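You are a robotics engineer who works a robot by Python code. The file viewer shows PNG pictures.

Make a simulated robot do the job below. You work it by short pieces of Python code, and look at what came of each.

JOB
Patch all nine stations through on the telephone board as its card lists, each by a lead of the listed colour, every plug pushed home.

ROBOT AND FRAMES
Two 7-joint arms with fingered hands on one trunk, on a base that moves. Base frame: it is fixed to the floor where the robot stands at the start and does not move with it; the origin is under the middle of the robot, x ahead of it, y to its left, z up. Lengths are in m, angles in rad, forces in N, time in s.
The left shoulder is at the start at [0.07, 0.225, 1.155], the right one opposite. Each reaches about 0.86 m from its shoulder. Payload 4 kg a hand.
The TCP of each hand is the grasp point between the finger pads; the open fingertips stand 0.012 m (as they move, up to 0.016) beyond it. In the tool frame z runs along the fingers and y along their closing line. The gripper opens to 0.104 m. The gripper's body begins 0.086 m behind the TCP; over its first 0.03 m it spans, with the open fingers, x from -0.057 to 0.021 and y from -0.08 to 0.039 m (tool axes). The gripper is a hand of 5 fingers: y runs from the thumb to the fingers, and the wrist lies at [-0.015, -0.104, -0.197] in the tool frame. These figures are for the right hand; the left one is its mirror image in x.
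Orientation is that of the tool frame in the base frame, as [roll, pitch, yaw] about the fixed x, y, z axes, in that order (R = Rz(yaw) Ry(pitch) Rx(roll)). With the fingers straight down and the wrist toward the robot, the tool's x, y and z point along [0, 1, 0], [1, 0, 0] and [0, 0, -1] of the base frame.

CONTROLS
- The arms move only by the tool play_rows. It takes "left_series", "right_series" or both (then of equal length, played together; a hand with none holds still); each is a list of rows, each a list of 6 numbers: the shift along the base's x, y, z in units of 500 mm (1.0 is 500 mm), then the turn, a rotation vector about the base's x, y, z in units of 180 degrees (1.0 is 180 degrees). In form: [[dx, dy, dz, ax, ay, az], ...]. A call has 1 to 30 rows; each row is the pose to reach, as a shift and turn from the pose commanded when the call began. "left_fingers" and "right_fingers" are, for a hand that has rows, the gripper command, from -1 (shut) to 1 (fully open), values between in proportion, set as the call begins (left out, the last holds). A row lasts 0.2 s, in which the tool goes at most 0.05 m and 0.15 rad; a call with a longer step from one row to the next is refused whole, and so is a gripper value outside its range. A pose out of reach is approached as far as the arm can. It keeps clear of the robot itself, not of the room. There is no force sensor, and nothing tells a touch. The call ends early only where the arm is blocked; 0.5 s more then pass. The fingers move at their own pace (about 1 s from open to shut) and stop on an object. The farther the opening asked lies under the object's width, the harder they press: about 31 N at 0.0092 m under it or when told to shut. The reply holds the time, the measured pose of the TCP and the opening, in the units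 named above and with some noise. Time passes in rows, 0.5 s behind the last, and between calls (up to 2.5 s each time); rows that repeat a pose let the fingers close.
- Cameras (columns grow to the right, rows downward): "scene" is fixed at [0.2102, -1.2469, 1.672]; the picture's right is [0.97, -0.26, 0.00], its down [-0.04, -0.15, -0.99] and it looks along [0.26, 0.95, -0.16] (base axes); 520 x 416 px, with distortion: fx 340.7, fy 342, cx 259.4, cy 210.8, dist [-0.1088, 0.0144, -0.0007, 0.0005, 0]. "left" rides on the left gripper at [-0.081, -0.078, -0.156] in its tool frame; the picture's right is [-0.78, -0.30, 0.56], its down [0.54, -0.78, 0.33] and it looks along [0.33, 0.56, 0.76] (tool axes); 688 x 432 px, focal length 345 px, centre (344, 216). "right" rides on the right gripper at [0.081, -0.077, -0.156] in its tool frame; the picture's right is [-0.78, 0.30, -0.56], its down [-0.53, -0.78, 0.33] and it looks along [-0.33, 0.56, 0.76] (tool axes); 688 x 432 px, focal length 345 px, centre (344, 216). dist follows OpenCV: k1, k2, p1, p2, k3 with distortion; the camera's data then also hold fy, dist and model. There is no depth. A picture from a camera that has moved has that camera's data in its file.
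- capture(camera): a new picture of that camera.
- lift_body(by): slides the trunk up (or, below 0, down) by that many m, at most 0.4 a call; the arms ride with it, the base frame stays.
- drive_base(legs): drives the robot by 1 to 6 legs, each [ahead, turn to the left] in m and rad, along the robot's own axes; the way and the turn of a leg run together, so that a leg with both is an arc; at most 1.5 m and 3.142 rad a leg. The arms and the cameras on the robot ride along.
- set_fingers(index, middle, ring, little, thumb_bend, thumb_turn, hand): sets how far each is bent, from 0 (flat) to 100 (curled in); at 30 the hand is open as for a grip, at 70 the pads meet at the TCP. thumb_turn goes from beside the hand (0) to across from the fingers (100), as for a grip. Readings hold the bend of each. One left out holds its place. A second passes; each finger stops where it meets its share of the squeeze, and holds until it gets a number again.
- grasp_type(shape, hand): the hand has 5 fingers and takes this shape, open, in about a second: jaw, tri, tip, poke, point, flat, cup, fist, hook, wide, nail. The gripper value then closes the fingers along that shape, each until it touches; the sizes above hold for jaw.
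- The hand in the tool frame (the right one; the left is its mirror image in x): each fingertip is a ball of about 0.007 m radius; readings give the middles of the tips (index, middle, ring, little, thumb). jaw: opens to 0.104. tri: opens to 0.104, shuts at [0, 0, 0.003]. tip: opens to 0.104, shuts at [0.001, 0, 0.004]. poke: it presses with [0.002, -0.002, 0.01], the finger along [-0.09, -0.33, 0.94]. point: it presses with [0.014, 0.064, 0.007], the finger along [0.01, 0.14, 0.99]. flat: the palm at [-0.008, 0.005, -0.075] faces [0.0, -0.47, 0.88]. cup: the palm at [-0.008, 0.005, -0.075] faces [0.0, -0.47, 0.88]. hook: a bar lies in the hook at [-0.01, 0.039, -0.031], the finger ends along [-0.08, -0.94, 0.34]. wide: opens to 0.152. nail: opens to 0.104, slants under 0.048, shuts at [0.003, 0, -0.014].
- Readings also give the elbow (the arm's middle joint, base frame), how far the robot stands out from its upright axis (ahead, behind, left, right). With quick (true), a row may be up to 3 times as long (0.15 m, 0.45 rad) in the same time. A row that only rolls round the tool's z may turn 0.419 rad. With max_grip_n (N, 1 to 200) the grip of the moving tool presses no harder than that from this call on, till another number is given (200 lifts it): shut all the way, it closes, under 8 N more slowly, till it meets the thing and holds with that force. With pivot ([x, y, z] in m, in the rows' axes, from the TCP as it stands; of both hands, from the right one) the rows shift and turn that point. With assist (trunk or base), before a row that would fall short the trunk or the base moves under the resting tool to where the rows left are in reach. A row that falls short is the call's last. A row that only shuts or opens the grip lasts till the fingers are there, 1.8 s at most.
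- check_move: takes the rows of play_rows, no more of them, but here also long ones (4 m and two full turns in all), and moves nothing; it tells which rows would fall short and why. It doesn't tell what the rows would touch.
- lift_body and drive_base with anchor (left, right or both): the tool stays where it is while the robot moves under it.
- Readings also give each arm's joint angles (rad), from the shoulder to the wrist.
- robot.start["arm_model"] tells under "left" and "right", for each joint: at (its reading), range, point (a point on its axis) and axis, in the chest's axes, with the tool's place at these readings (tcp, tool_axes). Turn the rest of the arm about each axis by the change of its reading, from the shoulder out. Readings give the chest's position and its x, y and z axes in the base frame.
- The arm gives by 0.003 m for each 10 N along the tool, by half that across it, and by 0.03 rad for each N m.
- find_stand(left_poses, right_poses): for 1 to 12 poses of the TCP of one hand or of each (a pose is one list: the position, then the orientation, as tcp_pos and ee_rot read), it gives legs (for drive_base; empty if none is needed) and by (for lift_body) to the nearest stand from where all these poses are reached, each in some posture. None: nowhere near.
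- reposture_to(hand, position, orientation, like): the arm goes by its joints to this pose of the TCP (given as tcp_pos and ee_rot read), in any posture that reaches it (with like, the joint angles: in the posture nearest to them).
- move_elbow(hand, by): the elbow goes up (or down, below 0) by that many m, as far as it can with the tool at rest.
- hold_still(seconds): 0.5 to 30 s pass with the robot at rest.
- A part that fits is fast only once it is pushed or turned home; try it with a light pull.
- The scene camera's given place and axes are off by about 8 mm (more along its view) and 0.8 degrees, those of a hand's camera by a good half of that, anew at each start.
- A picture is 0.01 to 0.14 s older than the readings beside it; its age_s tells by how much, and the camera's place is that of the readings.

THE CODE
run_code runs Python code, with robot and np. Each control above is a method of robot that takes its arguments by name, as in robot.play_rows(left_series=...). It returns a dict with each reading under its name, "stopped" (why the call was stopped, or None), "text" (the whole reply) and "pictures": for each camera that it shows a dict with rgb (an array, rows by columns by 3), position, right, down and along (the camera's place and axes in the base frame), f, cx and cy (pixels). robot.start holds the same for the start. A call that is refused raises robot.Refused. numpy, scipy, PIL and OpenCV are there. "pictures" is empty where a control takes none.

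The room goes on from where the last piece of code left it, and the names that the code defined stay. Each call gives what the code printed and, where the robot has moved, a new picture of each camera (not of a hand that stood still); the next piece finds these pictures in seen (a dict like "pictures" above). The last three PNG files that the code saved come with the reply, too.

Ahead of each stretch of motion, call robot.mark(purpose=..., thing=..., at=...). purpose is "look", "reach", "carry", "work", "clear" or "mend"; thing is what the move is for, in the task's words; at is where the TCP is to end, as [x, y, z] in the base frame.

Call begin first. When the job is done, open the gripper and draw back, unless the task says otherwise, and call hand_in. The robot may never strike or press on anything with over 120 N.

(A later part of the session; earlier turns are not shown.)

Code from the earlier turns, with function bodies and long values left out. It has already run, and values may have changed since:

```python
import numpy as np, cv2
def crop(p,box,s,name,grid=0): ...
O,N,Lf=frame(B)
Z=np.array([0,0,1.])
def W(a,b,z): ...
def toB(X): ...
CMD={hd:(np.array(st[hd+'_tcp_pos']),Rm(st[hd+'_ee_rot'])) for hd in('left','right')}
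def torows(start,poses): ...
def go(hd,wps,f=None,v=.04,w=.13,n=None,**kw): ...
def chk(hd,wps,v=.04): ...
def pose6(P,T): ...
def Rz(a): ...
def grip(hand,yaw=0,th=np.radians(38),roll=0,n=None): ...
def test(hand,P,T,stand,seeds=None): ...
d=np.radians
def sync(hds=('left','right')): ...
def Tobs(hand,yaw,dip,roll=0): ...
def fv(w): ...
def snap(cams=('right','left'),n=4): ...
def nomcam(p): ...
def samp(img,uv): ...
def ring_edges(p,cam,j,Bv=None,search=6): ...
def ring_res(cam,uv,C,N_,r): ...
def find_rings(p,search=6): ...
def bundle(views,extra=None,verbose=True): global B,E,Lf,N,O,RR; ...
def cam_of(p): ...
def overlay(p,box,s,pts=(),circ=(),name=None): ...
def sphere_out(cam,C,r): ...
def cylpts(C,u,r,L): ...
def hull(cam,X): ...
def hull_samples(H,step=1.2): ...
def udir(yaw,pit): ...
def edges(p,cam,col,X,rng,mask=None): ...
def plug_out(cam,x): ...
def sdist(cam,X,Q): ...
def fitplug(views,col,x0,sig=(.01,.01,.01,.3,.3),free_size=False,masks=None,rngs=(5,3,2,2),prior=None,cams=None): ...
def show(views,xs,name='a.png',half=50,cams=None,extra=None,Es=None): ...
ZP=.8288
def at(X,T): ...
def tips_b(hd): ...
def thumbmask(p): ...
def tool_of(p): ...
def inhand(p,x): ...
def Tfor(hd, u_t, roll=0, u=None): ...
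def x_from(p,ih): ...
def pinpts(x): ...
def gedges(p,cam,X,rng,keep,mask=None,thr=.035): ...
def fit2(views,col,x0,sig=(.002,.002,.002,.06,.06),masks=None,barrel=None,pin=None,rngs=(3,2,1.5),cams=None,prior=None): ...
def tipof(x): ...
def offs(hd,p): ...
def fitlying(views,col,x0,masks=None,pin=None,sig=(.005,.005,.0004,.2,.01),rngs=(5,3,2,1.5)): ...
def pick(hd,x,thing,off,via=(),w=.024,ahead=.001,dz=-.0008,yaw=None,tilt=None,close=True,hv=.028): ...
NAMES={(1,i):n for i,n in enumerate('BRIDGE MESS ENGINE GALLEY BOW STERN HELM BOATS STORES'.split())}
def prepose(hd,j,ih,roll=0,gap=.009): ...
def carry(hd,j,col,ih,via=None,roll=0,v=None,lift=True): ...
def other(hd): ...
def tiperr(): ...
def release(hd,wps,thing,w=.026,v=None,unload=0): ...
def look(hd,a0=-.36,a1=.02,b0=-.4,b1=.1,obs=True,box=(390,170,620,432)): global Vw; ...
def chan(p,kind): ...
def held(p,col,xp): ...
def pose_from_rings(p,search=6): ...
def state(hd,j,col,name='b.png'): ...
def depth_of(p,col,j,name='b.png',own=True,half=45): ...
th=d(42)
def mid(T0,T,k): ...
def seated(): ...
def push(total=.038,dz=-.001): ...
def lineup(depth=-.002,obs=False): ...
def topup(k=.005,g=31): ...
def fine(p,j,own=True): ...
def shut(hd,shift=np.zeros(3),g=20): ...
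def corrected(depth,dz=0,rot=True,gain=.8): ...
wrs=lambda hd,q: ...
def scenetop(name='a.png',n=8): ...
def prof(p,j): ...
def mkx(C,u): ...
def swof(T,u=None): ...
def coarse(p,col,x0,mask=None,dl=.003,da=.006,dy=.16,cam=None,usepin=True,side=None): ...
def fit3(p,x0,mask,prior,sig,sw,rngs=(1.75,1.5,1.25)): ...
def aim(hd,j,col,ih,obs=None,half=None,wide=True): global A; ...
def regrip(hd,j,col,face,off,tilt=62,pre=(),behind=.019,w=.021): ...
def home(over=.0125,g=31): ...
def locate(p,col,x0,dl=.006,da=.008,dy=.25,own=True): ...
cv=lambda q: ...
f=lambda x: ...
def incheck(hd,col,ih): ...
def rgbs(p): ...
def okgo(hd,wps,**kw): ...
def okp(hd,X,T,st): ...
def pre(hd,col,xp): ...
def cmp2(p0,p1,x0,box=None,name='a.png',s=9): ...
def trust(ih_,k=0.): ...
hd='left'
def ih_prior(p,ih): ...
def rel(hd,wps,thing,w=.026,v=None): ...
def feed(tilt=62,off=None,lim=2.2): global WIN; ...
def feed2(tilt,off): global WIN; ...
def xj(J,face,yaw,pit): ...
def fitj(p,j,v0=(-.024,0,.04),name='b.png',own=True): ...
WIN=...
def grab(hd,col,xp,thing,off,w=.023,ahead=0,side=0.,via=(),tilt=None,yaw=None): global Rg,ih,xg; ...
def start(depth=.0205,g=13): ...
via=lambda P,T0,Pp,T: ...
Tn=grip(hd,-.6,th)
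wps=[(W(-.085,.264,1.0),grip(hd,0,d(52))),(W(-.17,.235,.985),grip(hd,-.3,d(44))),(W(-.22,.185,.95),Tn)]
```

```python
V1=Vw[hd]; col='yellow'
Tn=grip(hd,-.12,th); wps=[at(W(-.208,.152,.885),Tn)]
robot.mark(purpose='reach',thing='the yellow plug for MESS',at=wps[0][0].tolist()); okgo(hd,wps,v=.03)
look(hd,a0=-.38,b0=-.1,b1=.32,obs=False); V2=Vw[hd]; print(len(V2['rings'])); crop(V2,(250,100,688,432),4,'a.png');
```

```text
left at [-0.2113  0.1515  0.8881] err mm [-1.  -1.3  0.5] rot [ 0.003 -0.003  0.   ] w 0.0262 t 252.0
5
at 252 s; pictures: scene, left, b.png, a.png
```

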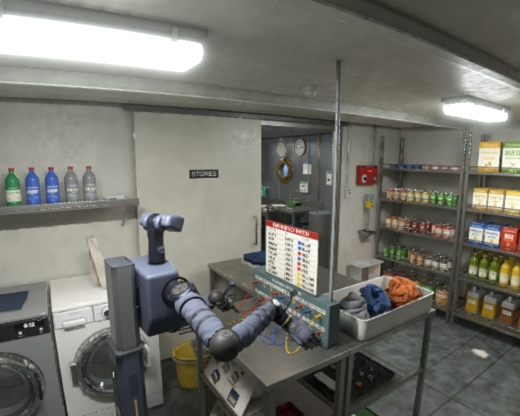

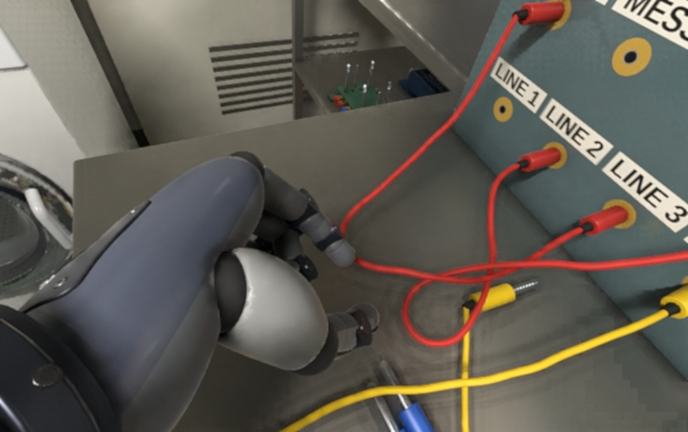

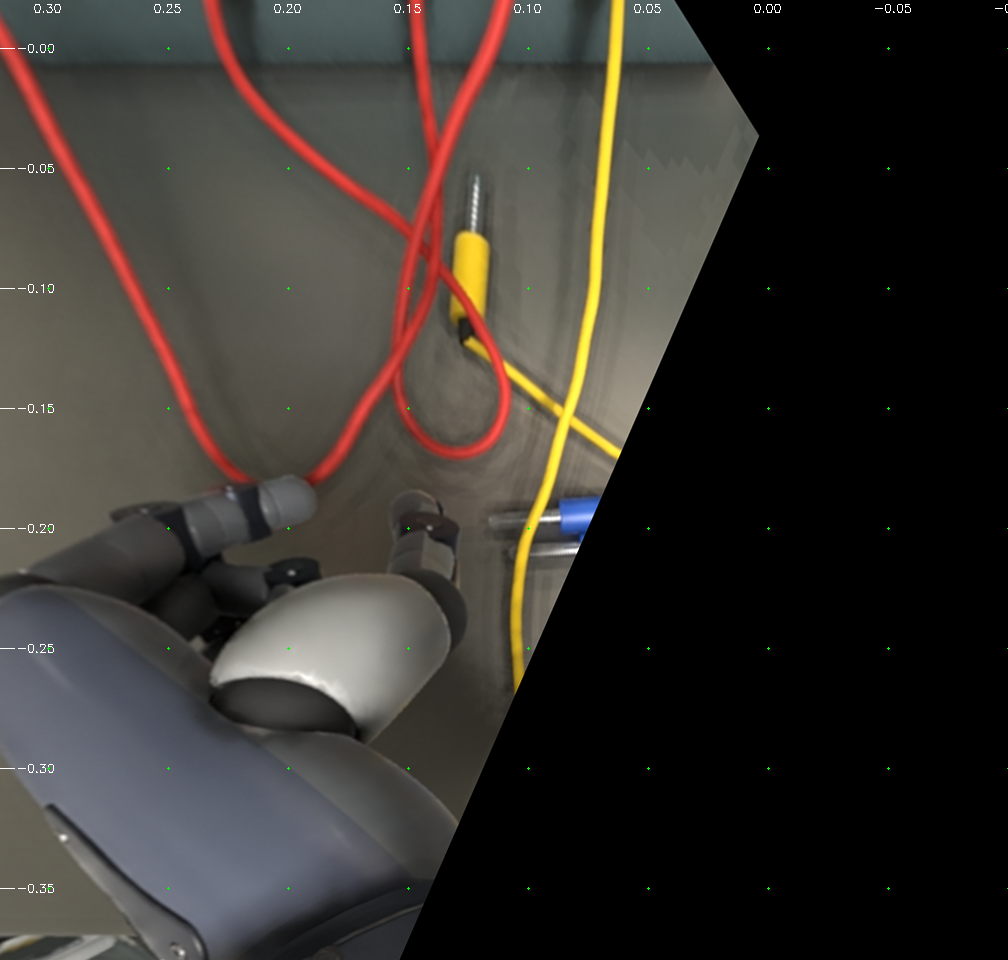

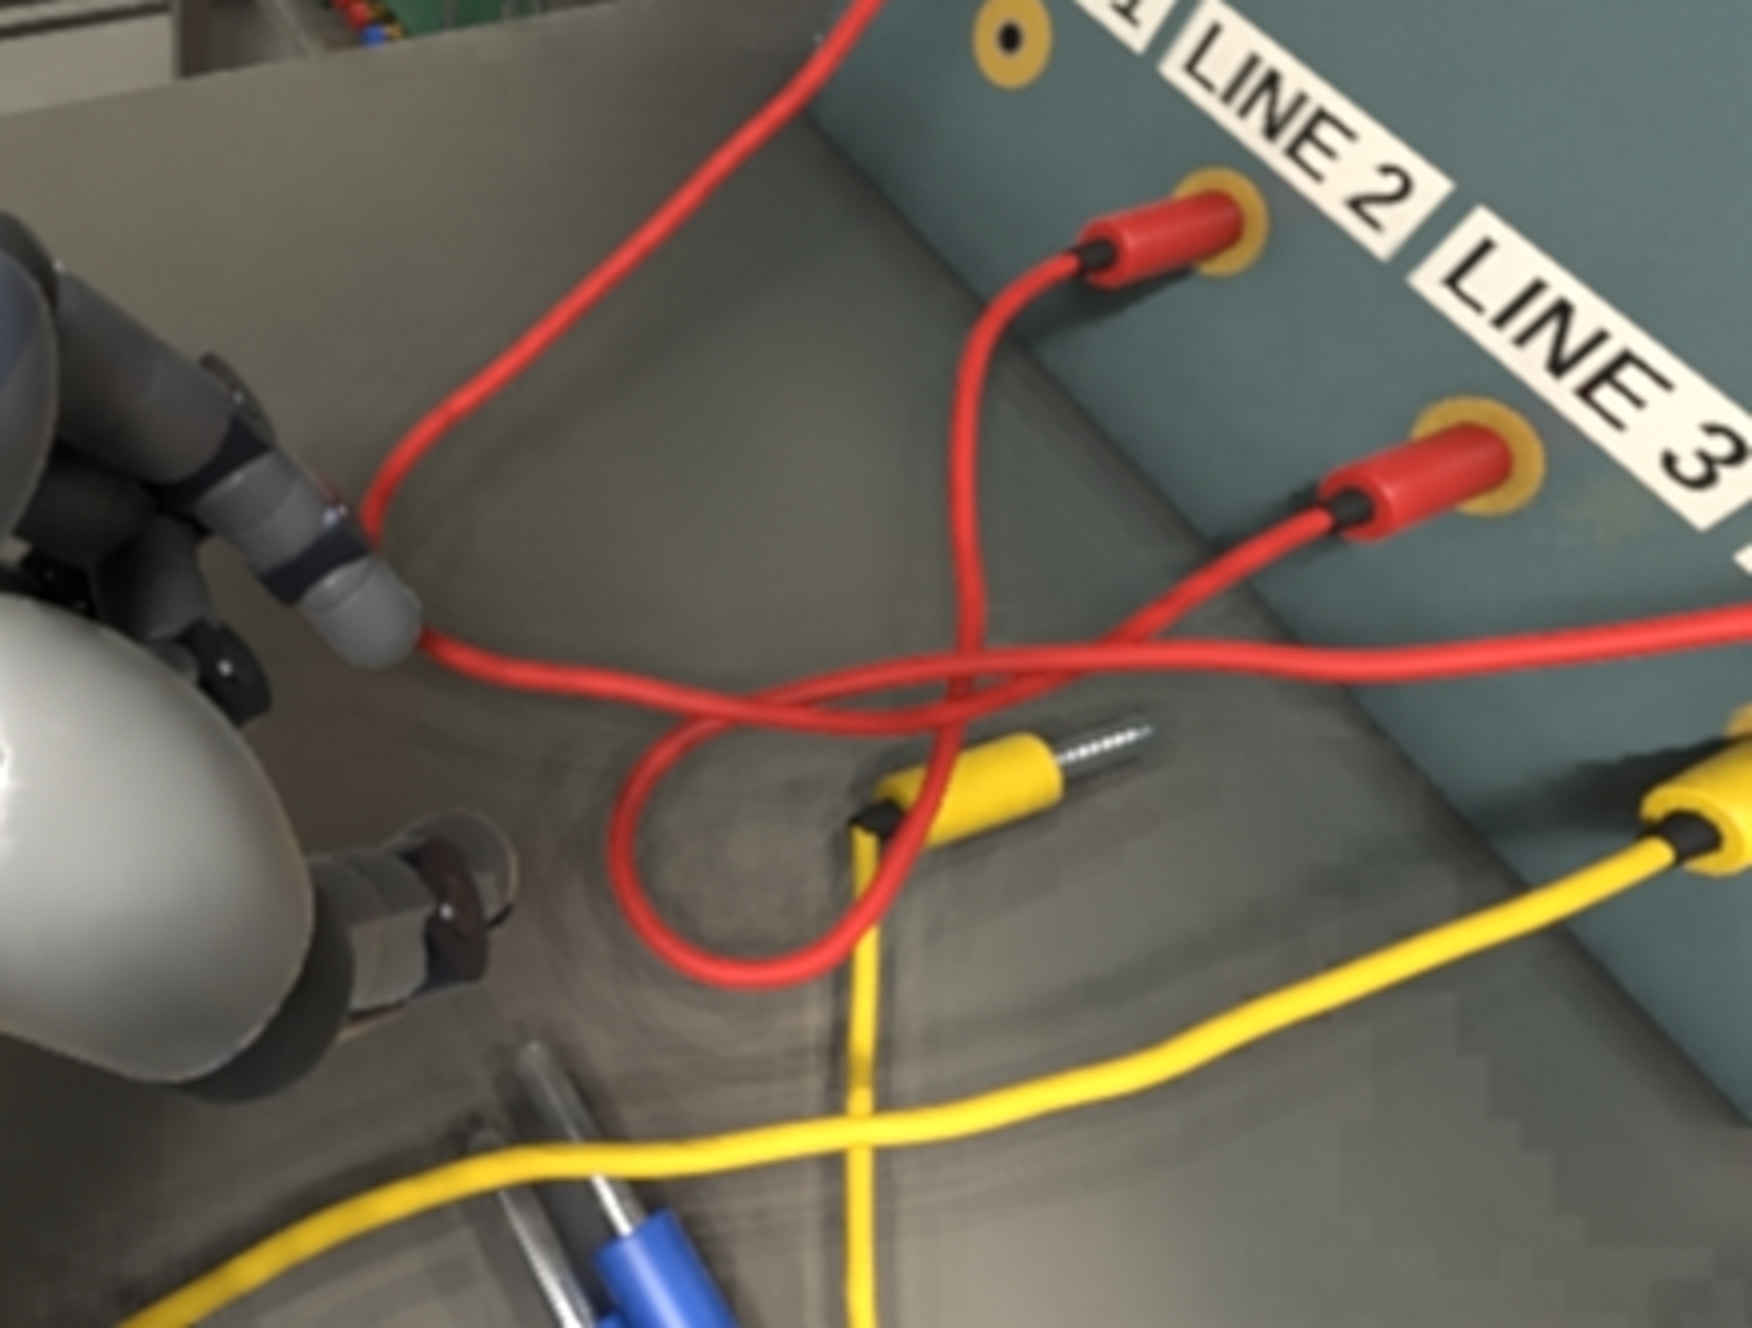

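```python
def tv(pts): return np.array([W(.02-y/2400,.32-x/2400,ZP) for x,y in pts])
def dens(Pn,n=20): return np.concatenate([np.linspace(Pn[i],Pn[i+1],n) for i in range(len(Pn)-1)])
def heights(c1,c2,P1,P2):
    D=dens(tv(P1)); out=[]
    for X in tv(P2):
        best=[]
        for z in np.arange(.822,.96,.001):
            Y=X+(c2-X)*(z-ZP)/(c2[2]-ZP); Q=c1+(Y-c1)*(ZP-c1[2])/(Y[2]-c1[2]); best.append((np.linalg.norm(D-Q,axis=1).min(),z,Y))
        e,z,Y=min(best,key=lambda q:q[0]); out.append(toB(Y).round(3).tolist()+[round(e*1e3,1)])
    return out
c1,c2=cam_of(V1)['position'],cam_of(V2)['position']; print(toB(c1),toB(c2))
S={'RB L3':([(458,5),(466,100),(474,200),(470,280),(450,335),(410,390),(365,462),(305,487),(270,475),(235,425),(215,355),(185,240),(150,130),(135,65),(100,0)],[(418,0),(425,90),(437,180),(435,260),(420,320),(390,370),(355,420),(320,478),(245,478),(200,430),(150,320),(100,210),(50,110),(0,25)]),
'RA L2':([(265,5),(280,70),(310,122),(370,180),(430,225),(475,275),(510,330),(527,385),(515,435),(475,453),(440,430),(428,380)],[(212,0),(235,70),(280,130),(340,180),(400,222),(450,280),(485,335),(505,395),(490,440),(455,455),(420,440),(400,400)]),
'RA T4':([(428,380),(435,330),(455,270),(480,215),(520,140),(565,75),(602,0)],[(398,370),(404,300),(418,230),(438,165),(462,100),(498,10)]),
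'YC':([(650,0),(640,120),(625,220),(617,300),(598,380),(575,450),(555,505),(540,550),(534,595)],[(618,0),(605,130),(595,280),(580,360),(560,440),(535,515),(522,570)])}
for k,(a_,b_) in S.items(): print(k,heights(c1,c2,a_,b_))
ya=locate(V2,col,(-.095,.123,-.04))
```

```text
[-0.3033  0.1456  1.1208] [-0.2671  0.0798  1.0587]
RB L3 [[-0.041, 0.132, 0.878, np.float64(0.3)], [-0.072, 0.129, 0.879, np.float64(0.2)], [-0.097, 0.126, 0.874, np.float64(0.2)], [-0.123, 0.127, 0.874, np.float64(0.8)], [-0.142, 0.133, 0.872, np.float64(0.5)], [-0.159, 0.143, 0.871, np.float64(0.2)], [-0.177, 0.154, 0.873, np.float64(0.4)], [-0.184, 0.181, 0.841, np.float64(0.2)], [-0.19, 0.202, 0.856, np.float64(0.2)], [-0.176, 0.212, 0.865, np.float64(0.1)], [-0.147, 0.219, 0.879, np.float64(0.9)], [-0.122, 0.224, 0.892, np.float64(0.4)], [-0.104, 0.228, 0.903, np.float64(0.9)], [-0.097, 0.228, 0.917, np.float64(0.3)]]
RA L2 [[-0.046, 0.197, 0.882, np.float64(0.1)], [-0.068, 0.19, 0.881, np.float64(0.5)], [-0.087, 0.175, 0.881, np.float64(0.3)], [-0.099, 0.158, 0.876, np.float64(0.1)], [-0.106, 0.141, 0.868, np.float64(0.3)], [-0.126, 0.123, 0.869, np.float64(0.1)], [-0.143, 0.112, 0.866, np.float64(0.2)], [-0.161, 0.106, 0.859, np.float64(0.5)], [-0.176, 0.112, 0.856, np.float64(0.1)], [-0.182, 0.124, 0.859, np.float64(0.1)], [-0.181, 0.134, 0.868, np.float64(0.1)], [-0.168, 0.14, 0.869, np.float64(0.2)]]
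RA T4 [[-0.157, 0.141, 0.868, np.float64(0.3)], [-0.138, 0.137, 0.876, np.float64(0.5)], [-0.125, 0.129, 0.888, np.float64(0.6)], [-0.114, 0.12, 0.897, np.float64(0.8)], [-0.104, 0.111, 0.906, np.float64(0.2)], [-0.094, 0.1, 0.918, np.float64(0.5)]]
YC [[-0.041, 0.066, 0.878, np.float64(0.6)], [-0.085, 0.071, 0.879, np.float64(1.0)], [-0.126, 0.073, 0.868, np.float64(0.2)], [-0.152, 0.079, 0.866, np.float64(0.6)], [-0.177, 0.086, 0.859, np.float64(0.5)], [-0.204, 0.095, 0.858, np.float64(0.4)], [-0.223, 0.1, 0.854, np.float64(0.3)]]
lying [-0.0975  0.1245  0.8289 -0.0755  0.0038] [(74, 33)]
at 252 s; pictures: a.png
```

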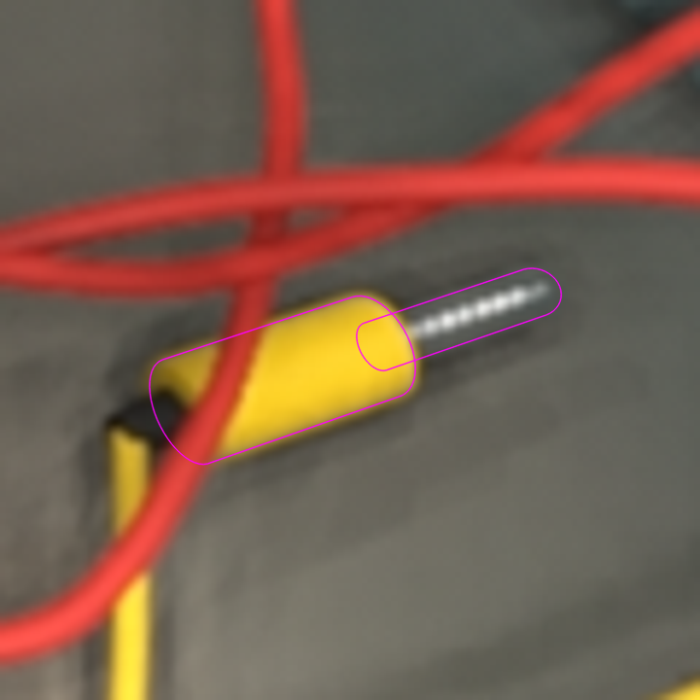

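```python
Tn=grip(hd,ya[3],th)
wps=[at(W(-.165,.178,.897),Tn),at(W(-.143,.183,.865),Tn),at(W(-.137,.175,.845),Tn),at(W(-.128,.145,.843),Tn),at(W(-.118,.128,.843),Tn)]
robot.mark(purpose='reach',thing='the yellow plug for MESS',at=at(W(ya[0],ya[1],ZP),Tn)[0].tolist()); okgo(hd,wps,v=[.03,.025,.02,.02,.015],f=fv(.023))
look(hd,a0=-.38,b0=-.1,b1=.32,obs=False); V3=Vw[hd]; print(len(V3['rings'])); crop(V3,(250,100,688,432),4,'a.png');
```

```text
left at [-0.1206  0.129   0.8467] err mm [-0.3  0.3  1.1] rot [-0.005 -0.001  0.003] w 0.0192 t 254.0
5
at 254 s; pictures: scene, left, b.png, a.png
```

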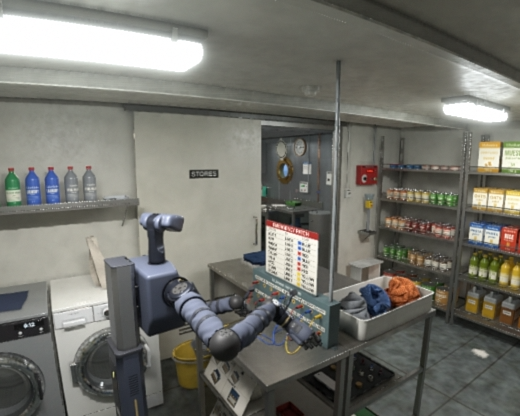

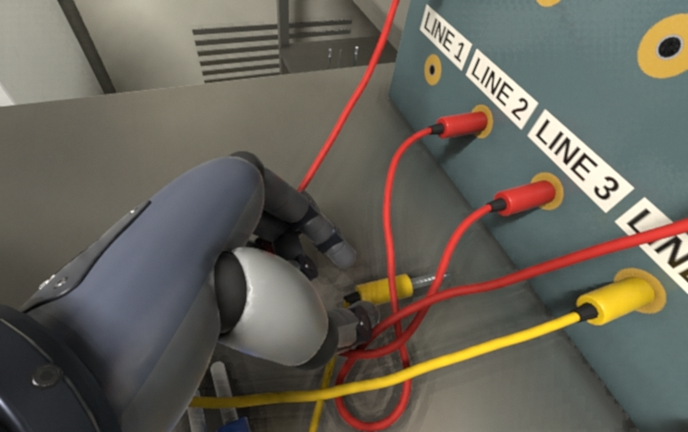

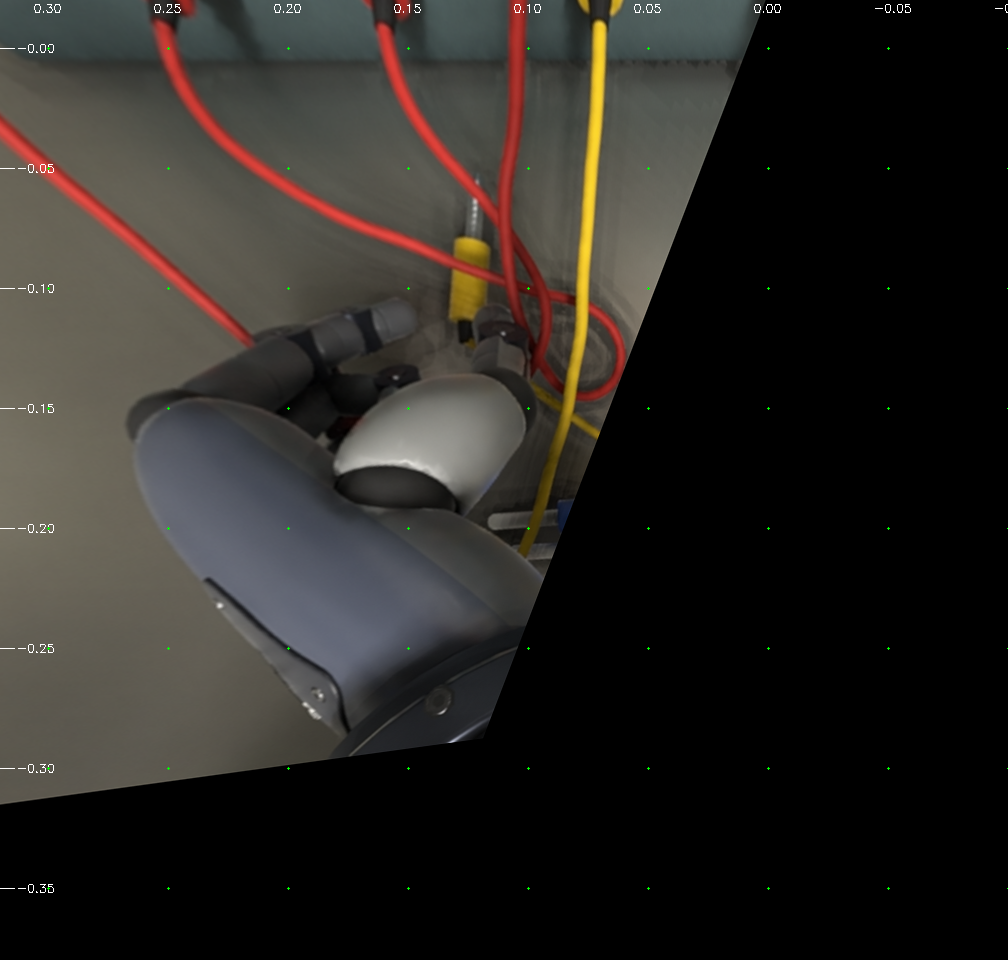

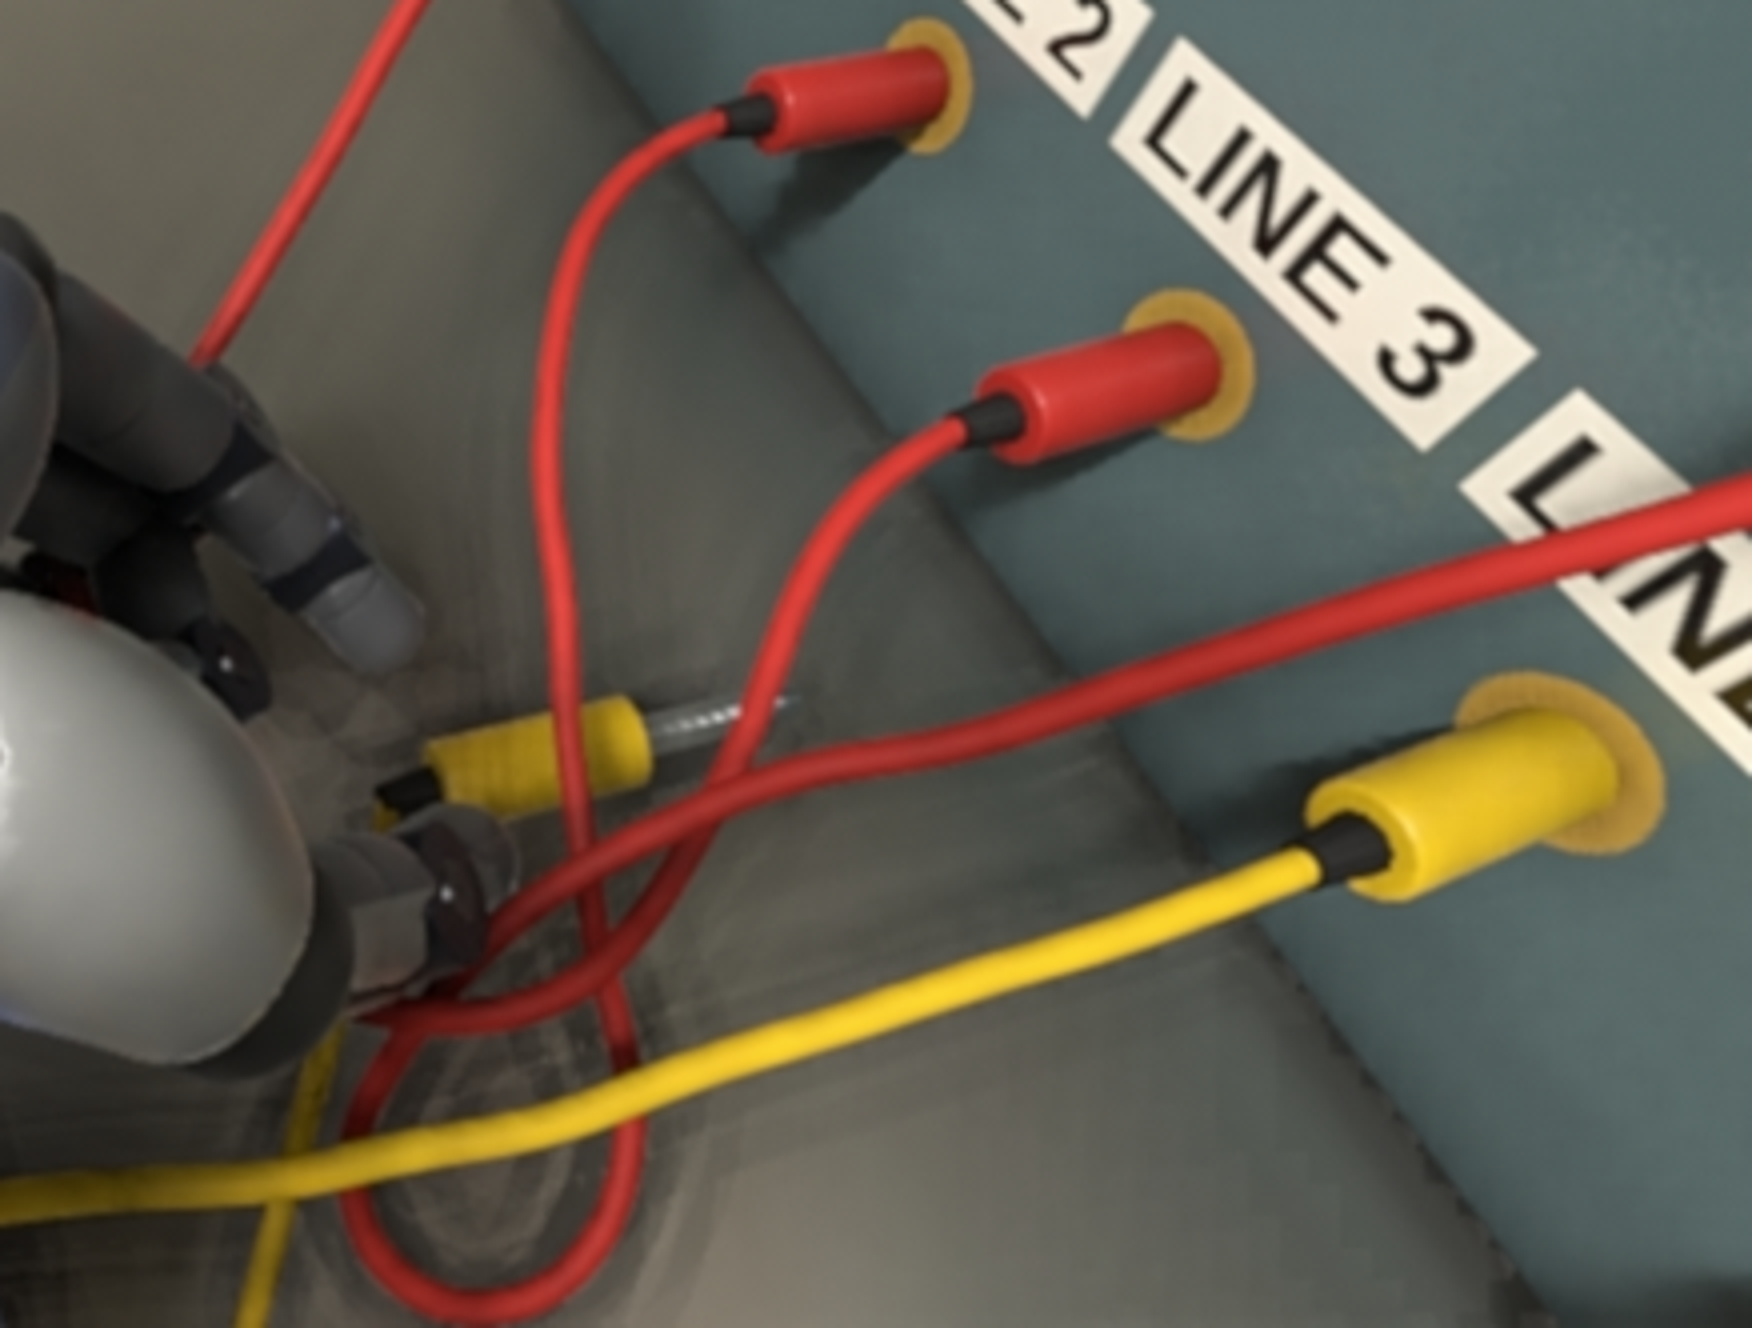

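```python
xp=ya.copy(); u=udir(xp[3],0); s_=np.cross(Z,u); o,_=offs(hd,V3); print(o@N,o@Lf,o[2])
off=-N*.0012-Lf*.0003+Z*.0013-s_*.0018
X=W(xp[0],xp[1],ZP-.0008)-u*.001-off
go(hd,[at(X-u*.011+Z*.004,Tn),at(X,Tn)],v=[.012,.007])
x_,tp,u,s_=pre(hd,col,xp)
```

```text
-0.0013662618140517552 0.000879005391674173 0.002135102430997793
left at [-0.1014  0.1254  0.8331] err mm [-2.  -1.9  3.8] rot [-0.001 -0.001 -0.001] w 0.0199 t 255.0
rings 4 plug [-0.0973  0.1243  0.829  -0.0794  0.0019] [(84, 48)] tips(along,left,up) [[-2.2, 20.9, 1.0], [-2.9, -16.1, 1.9]] off [-3.   0.2  3.1]
at 255 s; pictures: scene, left, c.png
```

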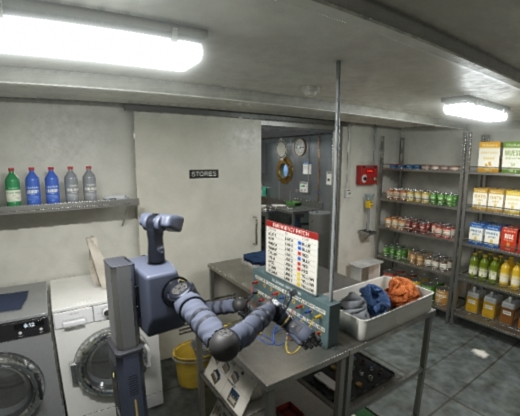

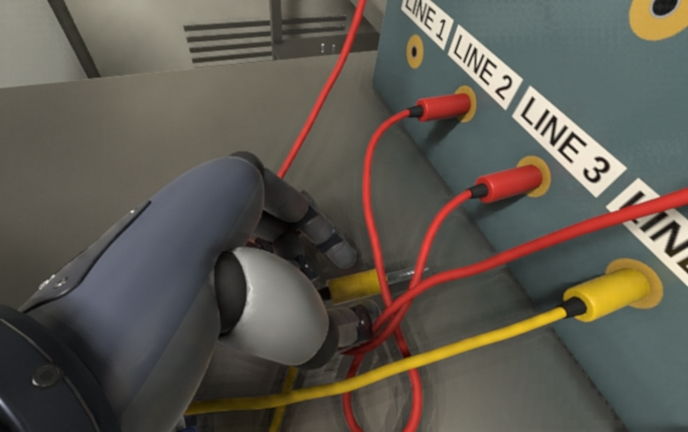

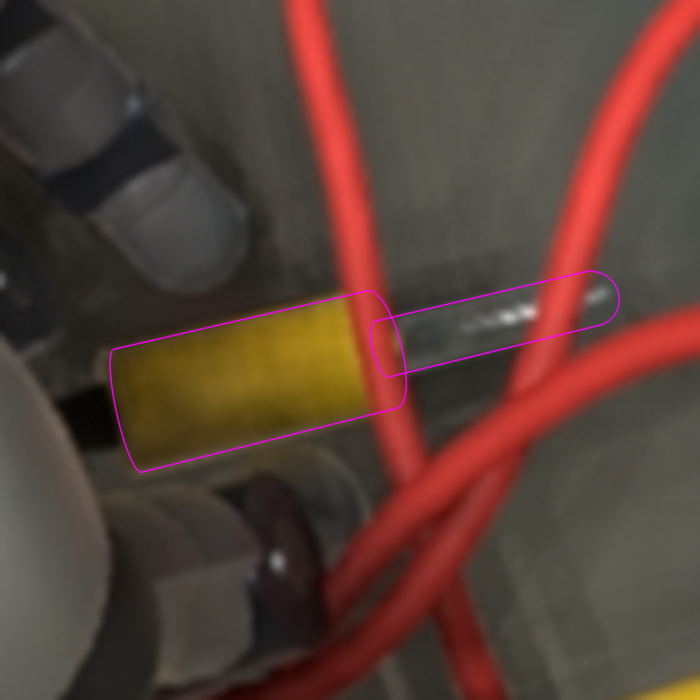

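```python
shut(hd,-Z*.001+u*.001-s_*.0004); Rg=snap((hd,))[hd]; pose_from_rings(Rg); ih=held(Rg,col,x_); xg=x_from(Rg,ih)
```

```text
left at [-0.0983  0.1267  0.831 ] err mm [ 0.2 -0.1  2.7] rot [-0.002 -0.003 -0.001] w 0.0014 t 255.9
[[-0.0009, 0.011, 0.0052], [-0.0016, -0.0134, 0.0043]]
held [-0.0969  0.1243  0.8293 -0.0889  0.0078] [(67, 32)] ih (array([-0.0012, -0.0027,  0.0049]), array([-0.7474, -0.013 ,  0.6643])) tips-plug (along,left,up) mm -0.1 1.5 0.2
at 256 s; pictures: scene, left, c.png
```

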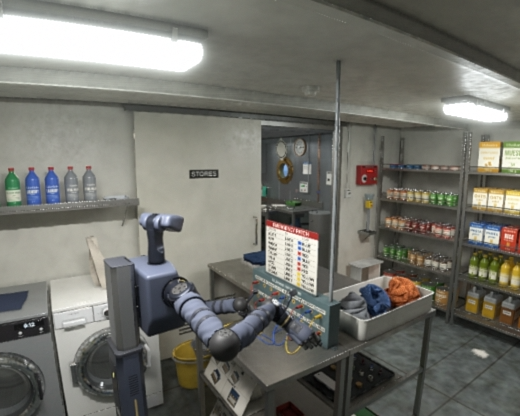

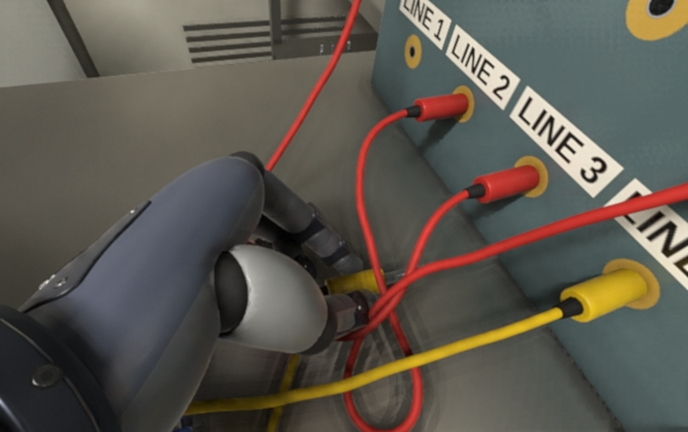

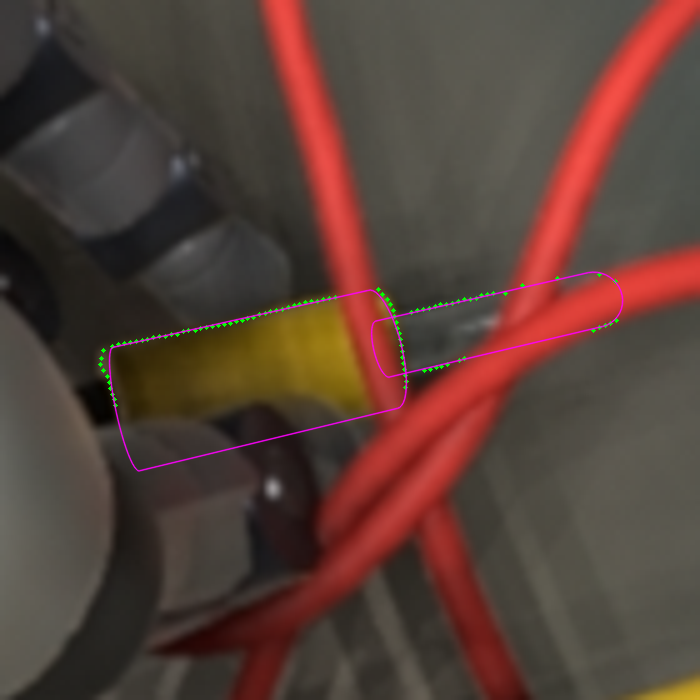

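```python
j=(1,1); Pp,Tp=prepose(hd,j,ih); P,T0=CMD[hd]
via=lambda P,T0,Pp,T:[(P+Z*.007-N*.003,T0),(W(-.135,.15,.841),T0),(W(-.152,.188,.852),T0),(W(-.145,.192,.91),mid(T0,T,.5)),(Pp-N*.04-Z*.003,T)]
t=chk(hd,via(P,T0,Pp,Tp)+[(Pp,Tp),(Pp+N*.045,Tp)]); print(t[:300],NAMES[j]); assert t.startswith('every')
carry(hd,j,col,ih,via=via,roll=0,v=[.008,.022,.022,.025,.025,.018],lift=False); cmp2(Rg,A['p'],xg,name='b.png'); s=scenetop('c.png')
```

```text
every row is in reach
left fingertips at the last pose, as now bent (base frame): [[0.692, 0.543, 0.966], [0.656, 0.515, 1.0], [0.641, 0.506, 0.995], [0.63, 0.501, 0.992], [0.7, 0.52, 0.967]] MESS
left at [-0.0576  0.1989  0.9672] err mm [-0.4 -1.4 -0.4] rot [ 0.    -0.005 -0.001] w 0.0004 t 259.1
[[-0.0009, 0.0108, 0.0062], [0.0012, -0.0132, 0.0036]]
rings (array([-2.1, -0.4,  0.6,  0.9, -0.3,  0. ]), 0.16) 5
pred tip [-10.2  -0.2  -1.1] [-0.0007  0.0039]
    [-11.2  -3.5  -3. ] [-0.0699 -0.0266] (1.47, 0.95, 118) [-0.0009 -0.0002 -0.0006 -0.0695 -0.0296]
    [-11.2  -3.5  -3. ] [-0.0708 -0.0272] (1.47, 0.95, 119) [-0.0009 -0.0002 -0.0005 -0.0704 -0.0301]
    [-11.3  -3.6  -2.8] [-0.0724 -0.0248] (1.47, 0.95, 123) [-0.001  -0.0002 -0.0004 -0.072  -0.0277]
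    [-11.3  -3.7  -2.7] [-0.0747 -0.0237] (1.44, 0.95, 120) [-0.0009 -0.0002 -0.0004 -0.0742 -0.0266]
tip [-11.3  -3.6  -2.8] [-0.0724 -0.0248]
at 259 s; pictures: scene, left, a.png, b.png, c.png
```

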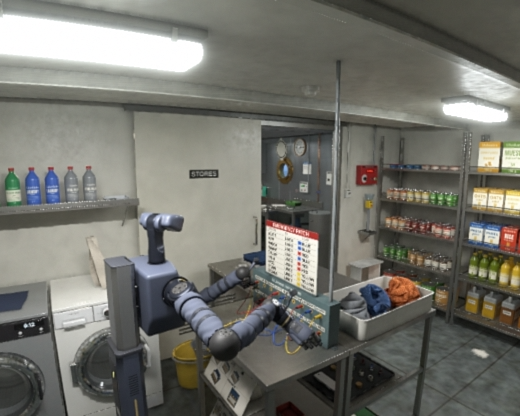

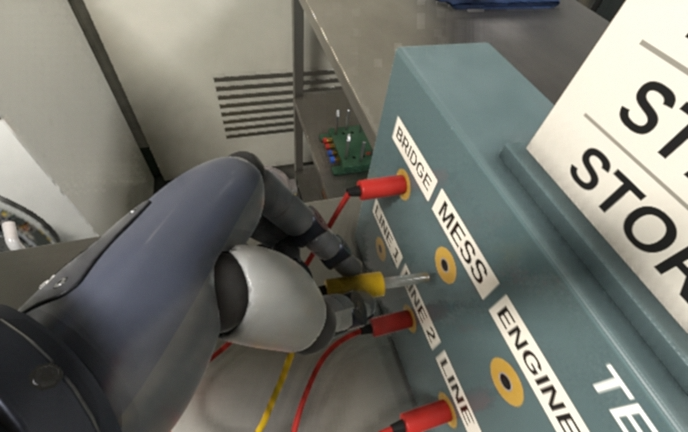

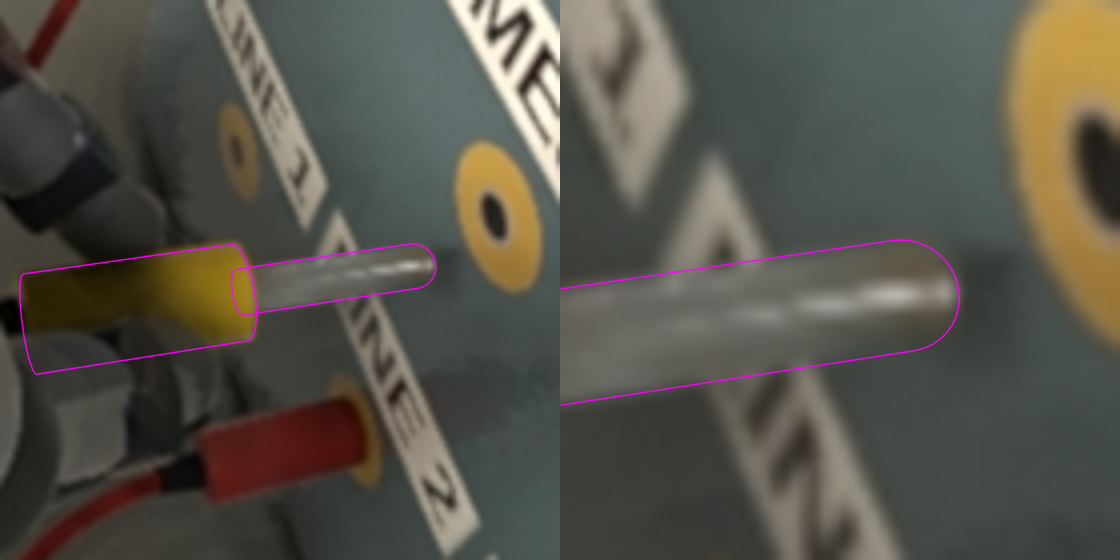

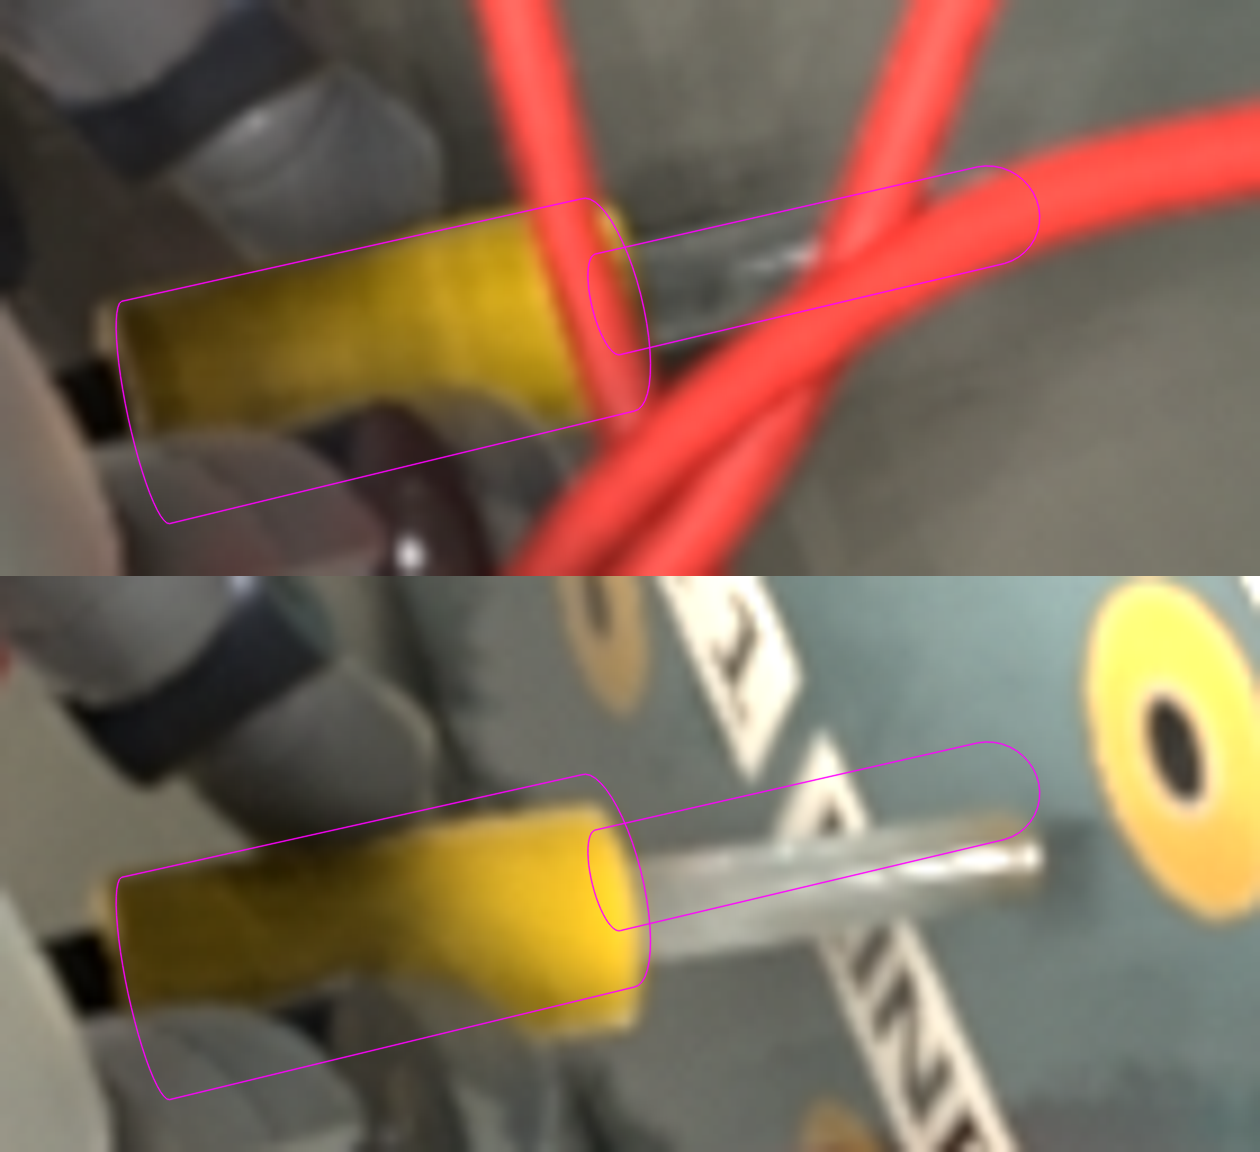

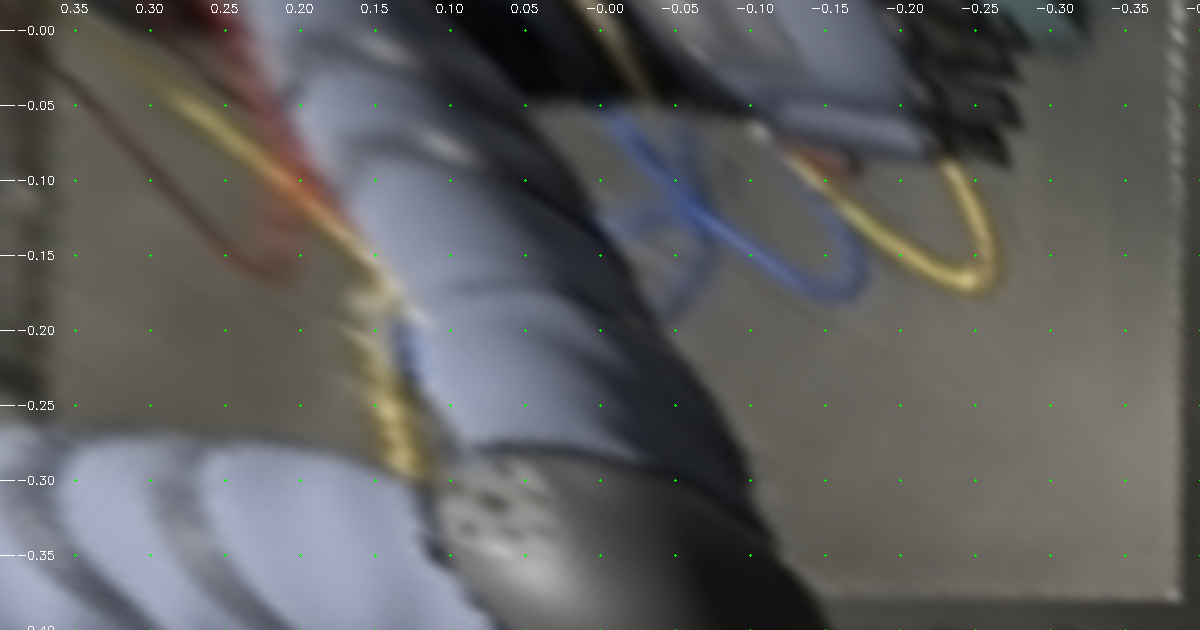

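```python
def feed2(tilt,off):
    global WIN
    WIN=(-.021,-.006); fc=start()/1e3; h_=A['hd']
    if A['col']=='yellow' and h_=='left': fc+=.0013
    if not -.018<fc<-.009: print('not half in'); return False
    P,T=CMD[h_]; regrip(h_,A['j'],A['col'],fc,off,pre=[(P-N*.002,T)],tilt=tilt); WIN=(-.012,.0021); return True
def feed(tilt=62,off=None,lim=2.0):
    lineup()
    if np.linalg.norm(tiperr()[1:])>lim: print('not centred'); return False
    return feed2(tilt,off)
feed(62,-Lf*.0012+Z*.0006-N*.0005,lim=1.8)
```

```text
left at [-0.0485  0.1991  0.9698] err mm [-0.1 -1.4  0.7] rot [0.001 0.001 0.   ] w 0.0004 t 259.9
rings (array([-2.1, -0.1,  0.7,  0.4, -0.4,  0.4]), 0.17) 3
pred tip [-2.1 -1.   0.1] [-0.0069 -0.0075]
    [-2.  -0.8 -0.2] [-0.0056 -0.0067] (2.4, 0.79, 113) [ 0.0001  0.0001 -0.0004  0.0014  0.0007]
    [-2.  -0.8 -0.2] [-0.007  -0.0085] (2.4, 0.79, 111) [ 0.0001  0.0001 -0.0003 -0.0002 -0.001 ]
    [-1.9 -0.8 -0.1] [-0.0063 -0.0028] (2.44, 0.78, 111) [ 0.0002  0.0001 -0.0004  0.001   0.0047]
tip [-1.9 -0.8 -0.1] [-0.0063 -0.0028]
left at [-0.0301  0.2005  0.9711] err mm [-4.2 -0.4  3.2] rot [-0.002  0.002  0.002] w 0.0005 t 261.3
[[-0.0007, 0.0099, 0.0051], [0.0039, -0.0121, 0.0032]]
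rings 3 0.15 tips [[-28.6, 13.0, 2.1], [-31.4, -9.3, 0.4]] cmd-true [ 5.8  0.4 -3.5] face [-17.6    1.16]
left at [-0.0386  0.1987  0.9666] err mm [-0.7 -0.7  0.8] rot [ 0.002 -0.    -0.003] w 0.0229 t 262.4
regrip rings 4 tips [[-35.9, 20.9, -1.0], [-37.0, -18.4, -0.8]] face (-17.0, 1.5)
at 262 s; pictures: scene, left, a.png, b.png, c.png
```

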